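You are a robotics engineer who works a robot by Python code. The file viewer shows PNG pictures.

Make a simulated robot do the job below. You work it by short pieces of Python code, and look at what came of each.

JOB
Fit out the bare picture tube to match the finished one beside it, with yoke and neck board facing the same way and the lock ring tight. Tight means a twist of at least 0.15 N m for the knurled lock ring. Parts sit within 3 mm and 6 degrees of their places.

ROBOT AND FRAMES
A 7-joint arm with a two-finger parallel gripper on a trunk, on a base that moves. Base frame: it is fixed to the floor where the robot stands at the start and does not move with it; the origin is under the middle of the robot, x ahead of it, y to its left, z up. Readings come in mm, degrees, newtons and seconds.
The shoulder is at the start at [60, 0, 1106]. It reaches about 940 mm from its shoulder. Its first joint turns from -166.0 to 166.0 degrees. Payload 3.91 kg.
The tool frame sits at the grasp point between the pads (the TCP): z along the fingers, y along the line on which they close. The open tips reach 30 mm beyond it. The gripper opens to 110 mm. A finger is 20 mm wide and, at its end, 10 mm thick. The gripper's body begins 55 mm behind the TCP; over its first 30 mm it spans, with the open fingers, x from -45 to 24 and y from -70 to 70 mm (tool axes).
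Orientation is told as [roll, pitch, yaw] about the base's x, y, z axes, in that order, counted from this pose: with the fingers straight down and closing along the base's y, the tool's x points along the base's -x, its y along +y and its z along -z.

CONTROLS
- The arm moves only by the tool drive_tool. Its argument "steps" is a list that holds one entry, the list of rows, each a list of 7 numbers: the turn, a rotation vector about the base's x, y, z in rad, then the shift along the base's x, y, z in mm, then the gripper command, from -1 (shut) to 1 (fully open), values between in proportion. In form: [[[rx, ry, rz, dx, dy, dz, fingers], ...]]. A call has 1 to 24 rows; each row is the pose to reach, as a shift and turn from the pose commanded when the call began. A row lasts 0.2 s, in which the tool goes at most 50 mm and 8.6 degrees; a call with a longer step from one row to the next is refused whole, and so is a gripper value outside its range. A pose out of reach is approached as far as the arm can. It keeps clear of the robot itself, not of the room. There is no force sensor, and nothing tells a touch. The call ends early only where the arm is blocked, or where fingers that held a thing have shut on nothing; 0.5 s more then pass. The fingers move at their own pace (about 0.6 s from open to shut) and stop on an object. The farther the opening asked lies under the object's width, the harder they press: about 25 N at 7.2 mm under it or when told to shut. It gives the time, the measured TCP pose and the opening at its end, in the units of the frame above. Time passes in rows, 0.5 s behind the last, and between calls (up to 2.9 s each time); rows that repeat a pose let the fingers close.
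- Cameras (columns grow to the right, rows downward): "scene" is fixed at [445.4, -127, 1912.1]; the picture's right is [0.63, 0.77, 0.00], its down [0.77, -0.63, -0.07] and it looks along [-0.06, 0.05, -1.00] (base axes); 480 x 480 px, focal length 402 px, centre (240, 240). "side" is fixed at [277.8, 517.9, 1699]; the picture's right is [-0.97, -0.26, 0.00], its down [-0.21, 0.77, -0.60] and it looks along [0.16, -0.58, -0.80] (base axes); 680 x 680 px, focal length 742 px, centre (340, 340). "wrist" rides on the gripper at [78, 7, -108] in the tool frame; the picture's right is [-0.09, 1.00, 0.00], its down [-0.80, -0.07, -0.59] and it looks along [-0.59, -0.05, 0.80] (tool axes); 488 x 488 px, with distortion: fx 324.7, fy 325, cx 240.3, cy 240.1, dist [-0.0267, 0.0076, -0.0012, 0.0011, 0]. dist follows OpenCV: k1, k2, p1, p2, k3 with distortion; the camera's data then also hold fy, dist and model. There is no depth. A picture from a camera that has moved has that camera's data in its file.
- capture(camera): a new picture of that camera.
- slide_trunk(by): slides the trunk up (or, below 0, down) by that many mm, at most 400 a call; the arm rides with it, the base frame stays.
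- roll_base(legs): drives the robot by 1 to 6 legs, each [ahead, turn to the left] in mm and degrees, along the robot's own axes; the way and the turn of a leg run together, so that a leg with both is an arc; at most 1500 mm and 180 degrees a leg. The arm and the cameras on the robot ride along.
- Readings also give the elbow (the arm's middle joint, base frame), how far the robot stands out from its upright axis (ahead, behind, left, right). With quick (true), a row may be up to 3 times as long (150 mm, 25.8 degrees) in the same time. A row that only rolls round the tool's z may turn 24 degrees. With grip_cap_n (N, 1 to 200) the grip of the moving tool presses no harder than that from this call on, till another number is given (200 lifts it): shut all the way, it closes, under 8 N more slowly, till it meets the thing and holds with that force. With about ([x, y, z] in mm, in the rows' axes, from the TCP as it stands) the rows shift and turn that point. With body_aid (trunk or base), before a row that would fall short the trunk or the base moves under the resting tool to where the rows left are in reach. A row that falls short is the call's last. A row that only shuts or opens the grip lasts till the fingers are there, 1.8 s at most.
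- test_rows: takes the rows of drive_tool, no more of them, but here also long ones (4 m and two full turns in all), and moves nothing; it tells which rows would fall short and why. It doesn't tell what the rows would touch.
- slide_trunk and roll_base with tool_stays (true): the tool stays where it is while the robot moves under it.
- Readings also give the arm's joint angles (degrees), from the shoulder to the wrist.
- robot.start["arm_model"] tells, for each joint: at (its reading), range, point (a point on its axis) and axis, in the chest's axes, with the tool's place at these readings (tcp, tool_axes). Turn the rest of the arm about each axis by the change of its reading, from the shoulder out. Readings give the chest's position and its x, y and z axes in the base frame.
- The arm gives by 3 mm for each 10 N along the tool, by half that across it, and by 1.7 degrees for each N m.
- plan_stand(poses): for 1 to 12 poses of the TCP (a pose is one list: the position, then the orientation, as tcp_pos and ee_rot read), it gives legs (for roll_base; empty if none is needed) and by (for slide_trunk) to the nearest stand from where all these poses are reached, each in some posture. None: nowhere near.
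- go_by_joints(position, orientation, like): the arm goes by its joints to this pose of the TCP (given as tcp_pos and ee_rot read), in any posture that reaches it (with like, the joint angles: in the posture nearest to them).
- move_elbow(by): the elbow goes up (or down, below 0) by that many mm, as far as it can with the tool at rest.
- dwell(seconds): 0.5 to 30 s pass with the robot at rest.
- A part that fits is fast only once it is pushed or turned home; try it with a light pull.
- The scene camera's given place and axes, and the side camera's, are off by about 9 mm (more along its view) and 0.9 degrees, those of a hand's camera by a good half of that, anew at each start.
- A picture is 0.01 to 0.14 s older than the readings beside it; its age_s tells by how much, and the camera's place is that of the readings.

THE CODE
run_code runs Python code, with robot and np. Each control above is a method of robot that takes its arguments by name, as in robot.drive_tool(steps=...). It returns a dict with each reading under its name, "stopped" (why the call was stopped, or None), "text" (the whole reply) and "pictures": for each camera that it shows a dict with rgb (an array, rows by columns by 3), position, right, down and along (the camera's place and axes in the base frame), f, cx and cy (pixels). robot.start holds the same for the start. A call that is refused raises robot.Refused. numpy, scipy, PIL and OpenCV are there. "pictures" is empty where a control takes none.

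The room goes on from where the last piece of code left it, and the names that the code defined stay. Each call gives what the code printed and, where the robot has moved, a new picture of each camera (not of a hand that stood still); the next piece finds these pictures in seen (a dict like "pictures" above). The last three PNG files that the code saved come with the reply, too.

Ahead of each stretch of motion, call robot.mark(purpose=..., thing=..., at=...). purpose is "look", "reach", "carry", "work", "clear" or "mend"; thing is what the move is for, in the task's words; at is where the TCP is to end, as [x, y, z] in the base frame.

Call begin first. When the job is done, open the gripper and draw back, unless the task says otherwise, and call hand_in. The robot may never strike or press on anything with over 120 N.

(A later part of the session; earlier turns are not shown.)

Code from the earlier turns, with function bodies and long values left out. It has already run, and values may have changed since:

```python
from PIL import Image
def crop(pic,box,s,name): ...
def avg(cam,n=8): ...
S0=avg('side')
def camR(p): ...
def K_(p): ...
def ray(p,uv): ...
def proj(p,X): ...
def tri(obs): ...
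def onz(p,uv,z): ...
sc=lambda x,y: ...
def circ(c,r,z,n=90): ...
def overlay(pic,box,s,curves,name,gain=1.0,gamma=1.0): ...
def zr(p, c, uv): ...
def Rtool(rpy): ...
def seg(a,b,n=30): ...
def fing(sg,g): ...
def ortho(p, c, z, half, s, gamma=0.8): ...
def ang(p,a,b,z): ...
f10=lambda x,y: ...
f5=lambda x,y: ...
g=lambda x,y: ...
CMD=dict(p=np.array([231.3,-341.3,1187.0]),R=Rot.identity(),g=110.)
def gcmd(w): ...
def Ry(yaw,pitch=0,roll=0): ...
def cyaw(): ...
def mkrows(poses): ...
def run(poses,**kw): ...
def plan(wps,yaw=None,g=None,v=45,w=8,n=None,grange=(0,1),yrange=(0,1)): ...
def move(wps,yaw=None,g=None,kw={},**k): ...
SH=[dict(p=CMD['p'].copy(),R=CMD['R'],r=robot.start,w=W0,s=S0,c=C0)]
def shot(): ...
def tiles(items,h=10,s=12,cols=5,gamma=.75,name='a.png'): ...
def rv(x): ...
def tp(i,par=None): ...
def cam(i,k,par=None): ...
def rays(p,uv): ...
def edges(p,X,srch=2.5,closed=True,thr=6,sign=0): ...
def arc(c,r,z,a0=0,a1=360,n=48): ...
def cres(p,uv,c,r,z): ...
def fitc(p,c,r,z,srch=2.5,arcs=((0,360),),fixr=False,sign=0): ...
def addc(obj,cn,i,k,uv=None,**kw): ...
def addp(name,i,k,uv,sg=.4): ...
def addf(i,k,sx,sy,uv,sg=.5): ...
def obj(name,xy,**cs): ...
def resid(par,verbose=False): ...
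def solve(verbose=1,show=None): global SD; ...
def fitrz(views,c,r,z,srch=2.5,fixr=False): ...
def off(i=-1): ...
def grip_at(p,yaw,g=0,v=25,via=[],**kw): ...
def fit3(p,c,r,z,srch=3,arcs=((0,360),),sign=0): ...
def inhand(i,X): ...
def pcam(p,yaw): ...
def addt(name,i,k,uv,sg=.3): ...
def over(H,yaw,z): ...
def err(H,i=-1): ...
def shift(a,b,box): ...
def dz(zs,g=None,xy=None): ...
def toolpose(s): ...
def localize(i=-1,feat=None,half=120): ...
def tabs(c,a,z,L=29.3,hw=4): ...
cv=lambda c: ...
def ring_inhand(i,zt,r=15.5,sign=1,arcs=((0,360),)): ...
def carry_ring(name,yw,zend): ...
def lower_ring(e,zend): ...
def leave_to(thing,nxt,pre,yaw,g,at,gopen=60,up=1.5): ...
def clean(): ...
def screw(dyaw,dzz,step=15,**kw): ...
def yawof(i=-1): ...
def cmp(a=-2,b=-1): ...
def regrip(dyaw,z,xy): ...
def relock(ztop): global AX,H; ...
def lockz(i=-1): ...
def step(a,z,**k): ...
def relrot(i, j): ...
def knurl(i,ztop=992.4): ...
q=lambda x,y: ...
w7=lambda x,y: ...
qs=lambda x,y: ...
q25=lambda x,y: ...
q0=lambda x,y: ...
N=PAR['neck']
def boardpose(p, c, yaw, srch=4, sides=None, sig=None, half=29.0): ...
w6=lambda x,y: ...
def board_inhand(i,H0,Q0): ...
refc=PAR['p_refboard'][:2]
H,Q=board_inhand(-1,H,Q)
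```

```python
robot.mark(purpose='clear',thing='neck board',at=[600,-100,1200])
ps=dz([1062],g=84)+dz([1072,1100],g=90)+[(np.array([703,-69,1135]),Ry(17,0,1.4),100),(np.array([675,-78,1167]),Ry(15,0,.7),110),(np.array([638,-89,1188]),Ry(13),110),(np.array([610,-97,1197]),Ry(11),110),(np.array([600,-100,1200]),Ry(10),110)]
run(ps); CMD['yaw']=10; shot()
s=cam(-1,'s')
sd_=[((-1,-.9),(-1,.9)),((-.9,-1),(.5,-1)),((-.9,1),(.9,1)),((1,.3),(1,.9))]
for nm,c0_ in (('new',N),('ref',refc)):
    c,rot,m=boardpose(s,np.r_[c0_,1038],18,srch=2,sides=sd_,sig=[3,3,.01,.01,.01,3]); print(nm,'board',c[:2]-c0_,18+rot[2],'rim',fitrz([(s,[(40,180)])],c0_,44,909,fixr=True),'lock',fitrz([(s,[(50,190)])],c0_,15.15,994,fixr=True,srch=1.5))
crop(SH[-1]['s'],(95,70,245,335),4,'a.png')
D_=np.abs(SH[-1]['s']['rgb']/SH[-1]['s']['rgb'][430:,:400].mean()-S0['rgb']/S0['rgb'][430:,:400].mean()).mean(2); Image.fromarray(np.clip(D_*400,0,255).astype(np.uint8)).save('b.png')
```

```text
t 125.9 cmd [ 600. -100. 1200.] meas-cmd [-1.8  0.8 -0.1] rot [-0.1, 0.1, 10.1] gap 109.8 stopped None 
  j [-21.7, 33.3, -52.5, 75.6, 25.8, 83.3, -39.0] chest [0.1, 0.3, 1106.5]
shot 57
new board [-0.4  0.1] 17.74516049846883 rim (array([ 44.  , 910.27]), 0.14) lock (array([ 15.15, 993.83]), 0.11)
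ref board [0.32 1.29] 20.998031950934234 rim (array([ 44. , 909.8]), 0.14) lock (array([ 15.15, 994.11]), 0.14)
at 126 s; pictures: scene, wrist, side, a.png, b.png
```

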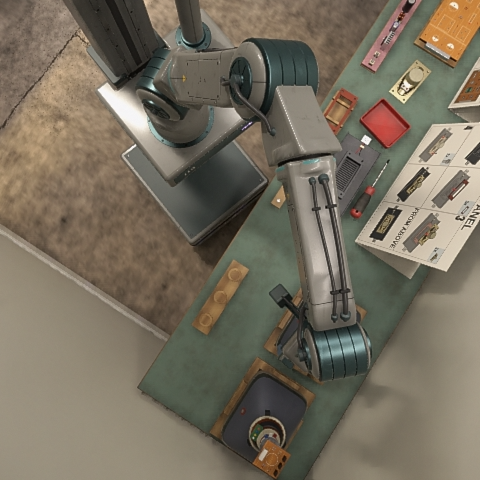

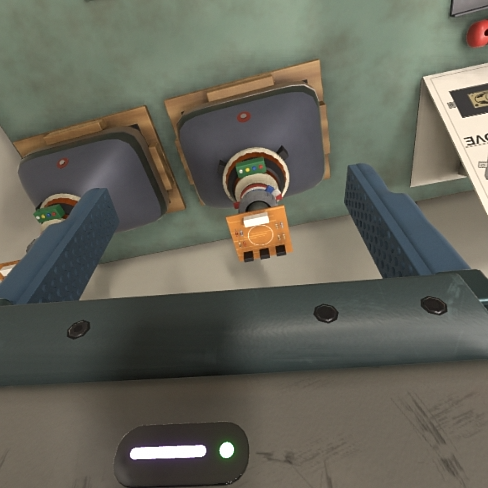

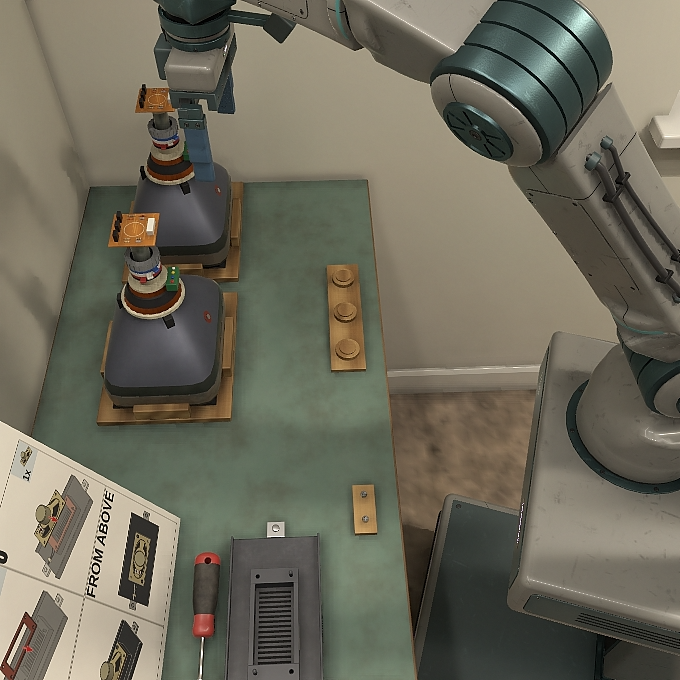

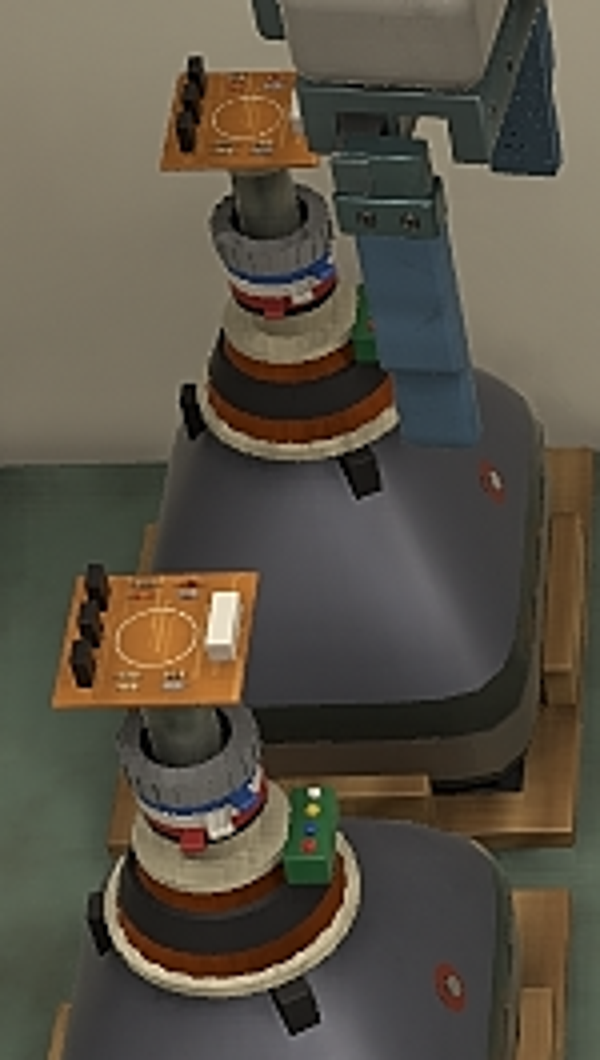

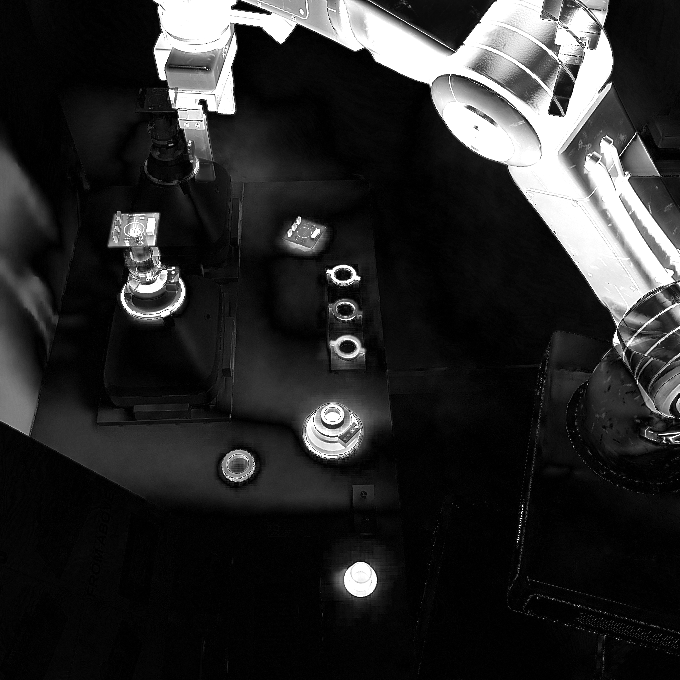

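Request:
hand_in()

```text
Handed in.
```

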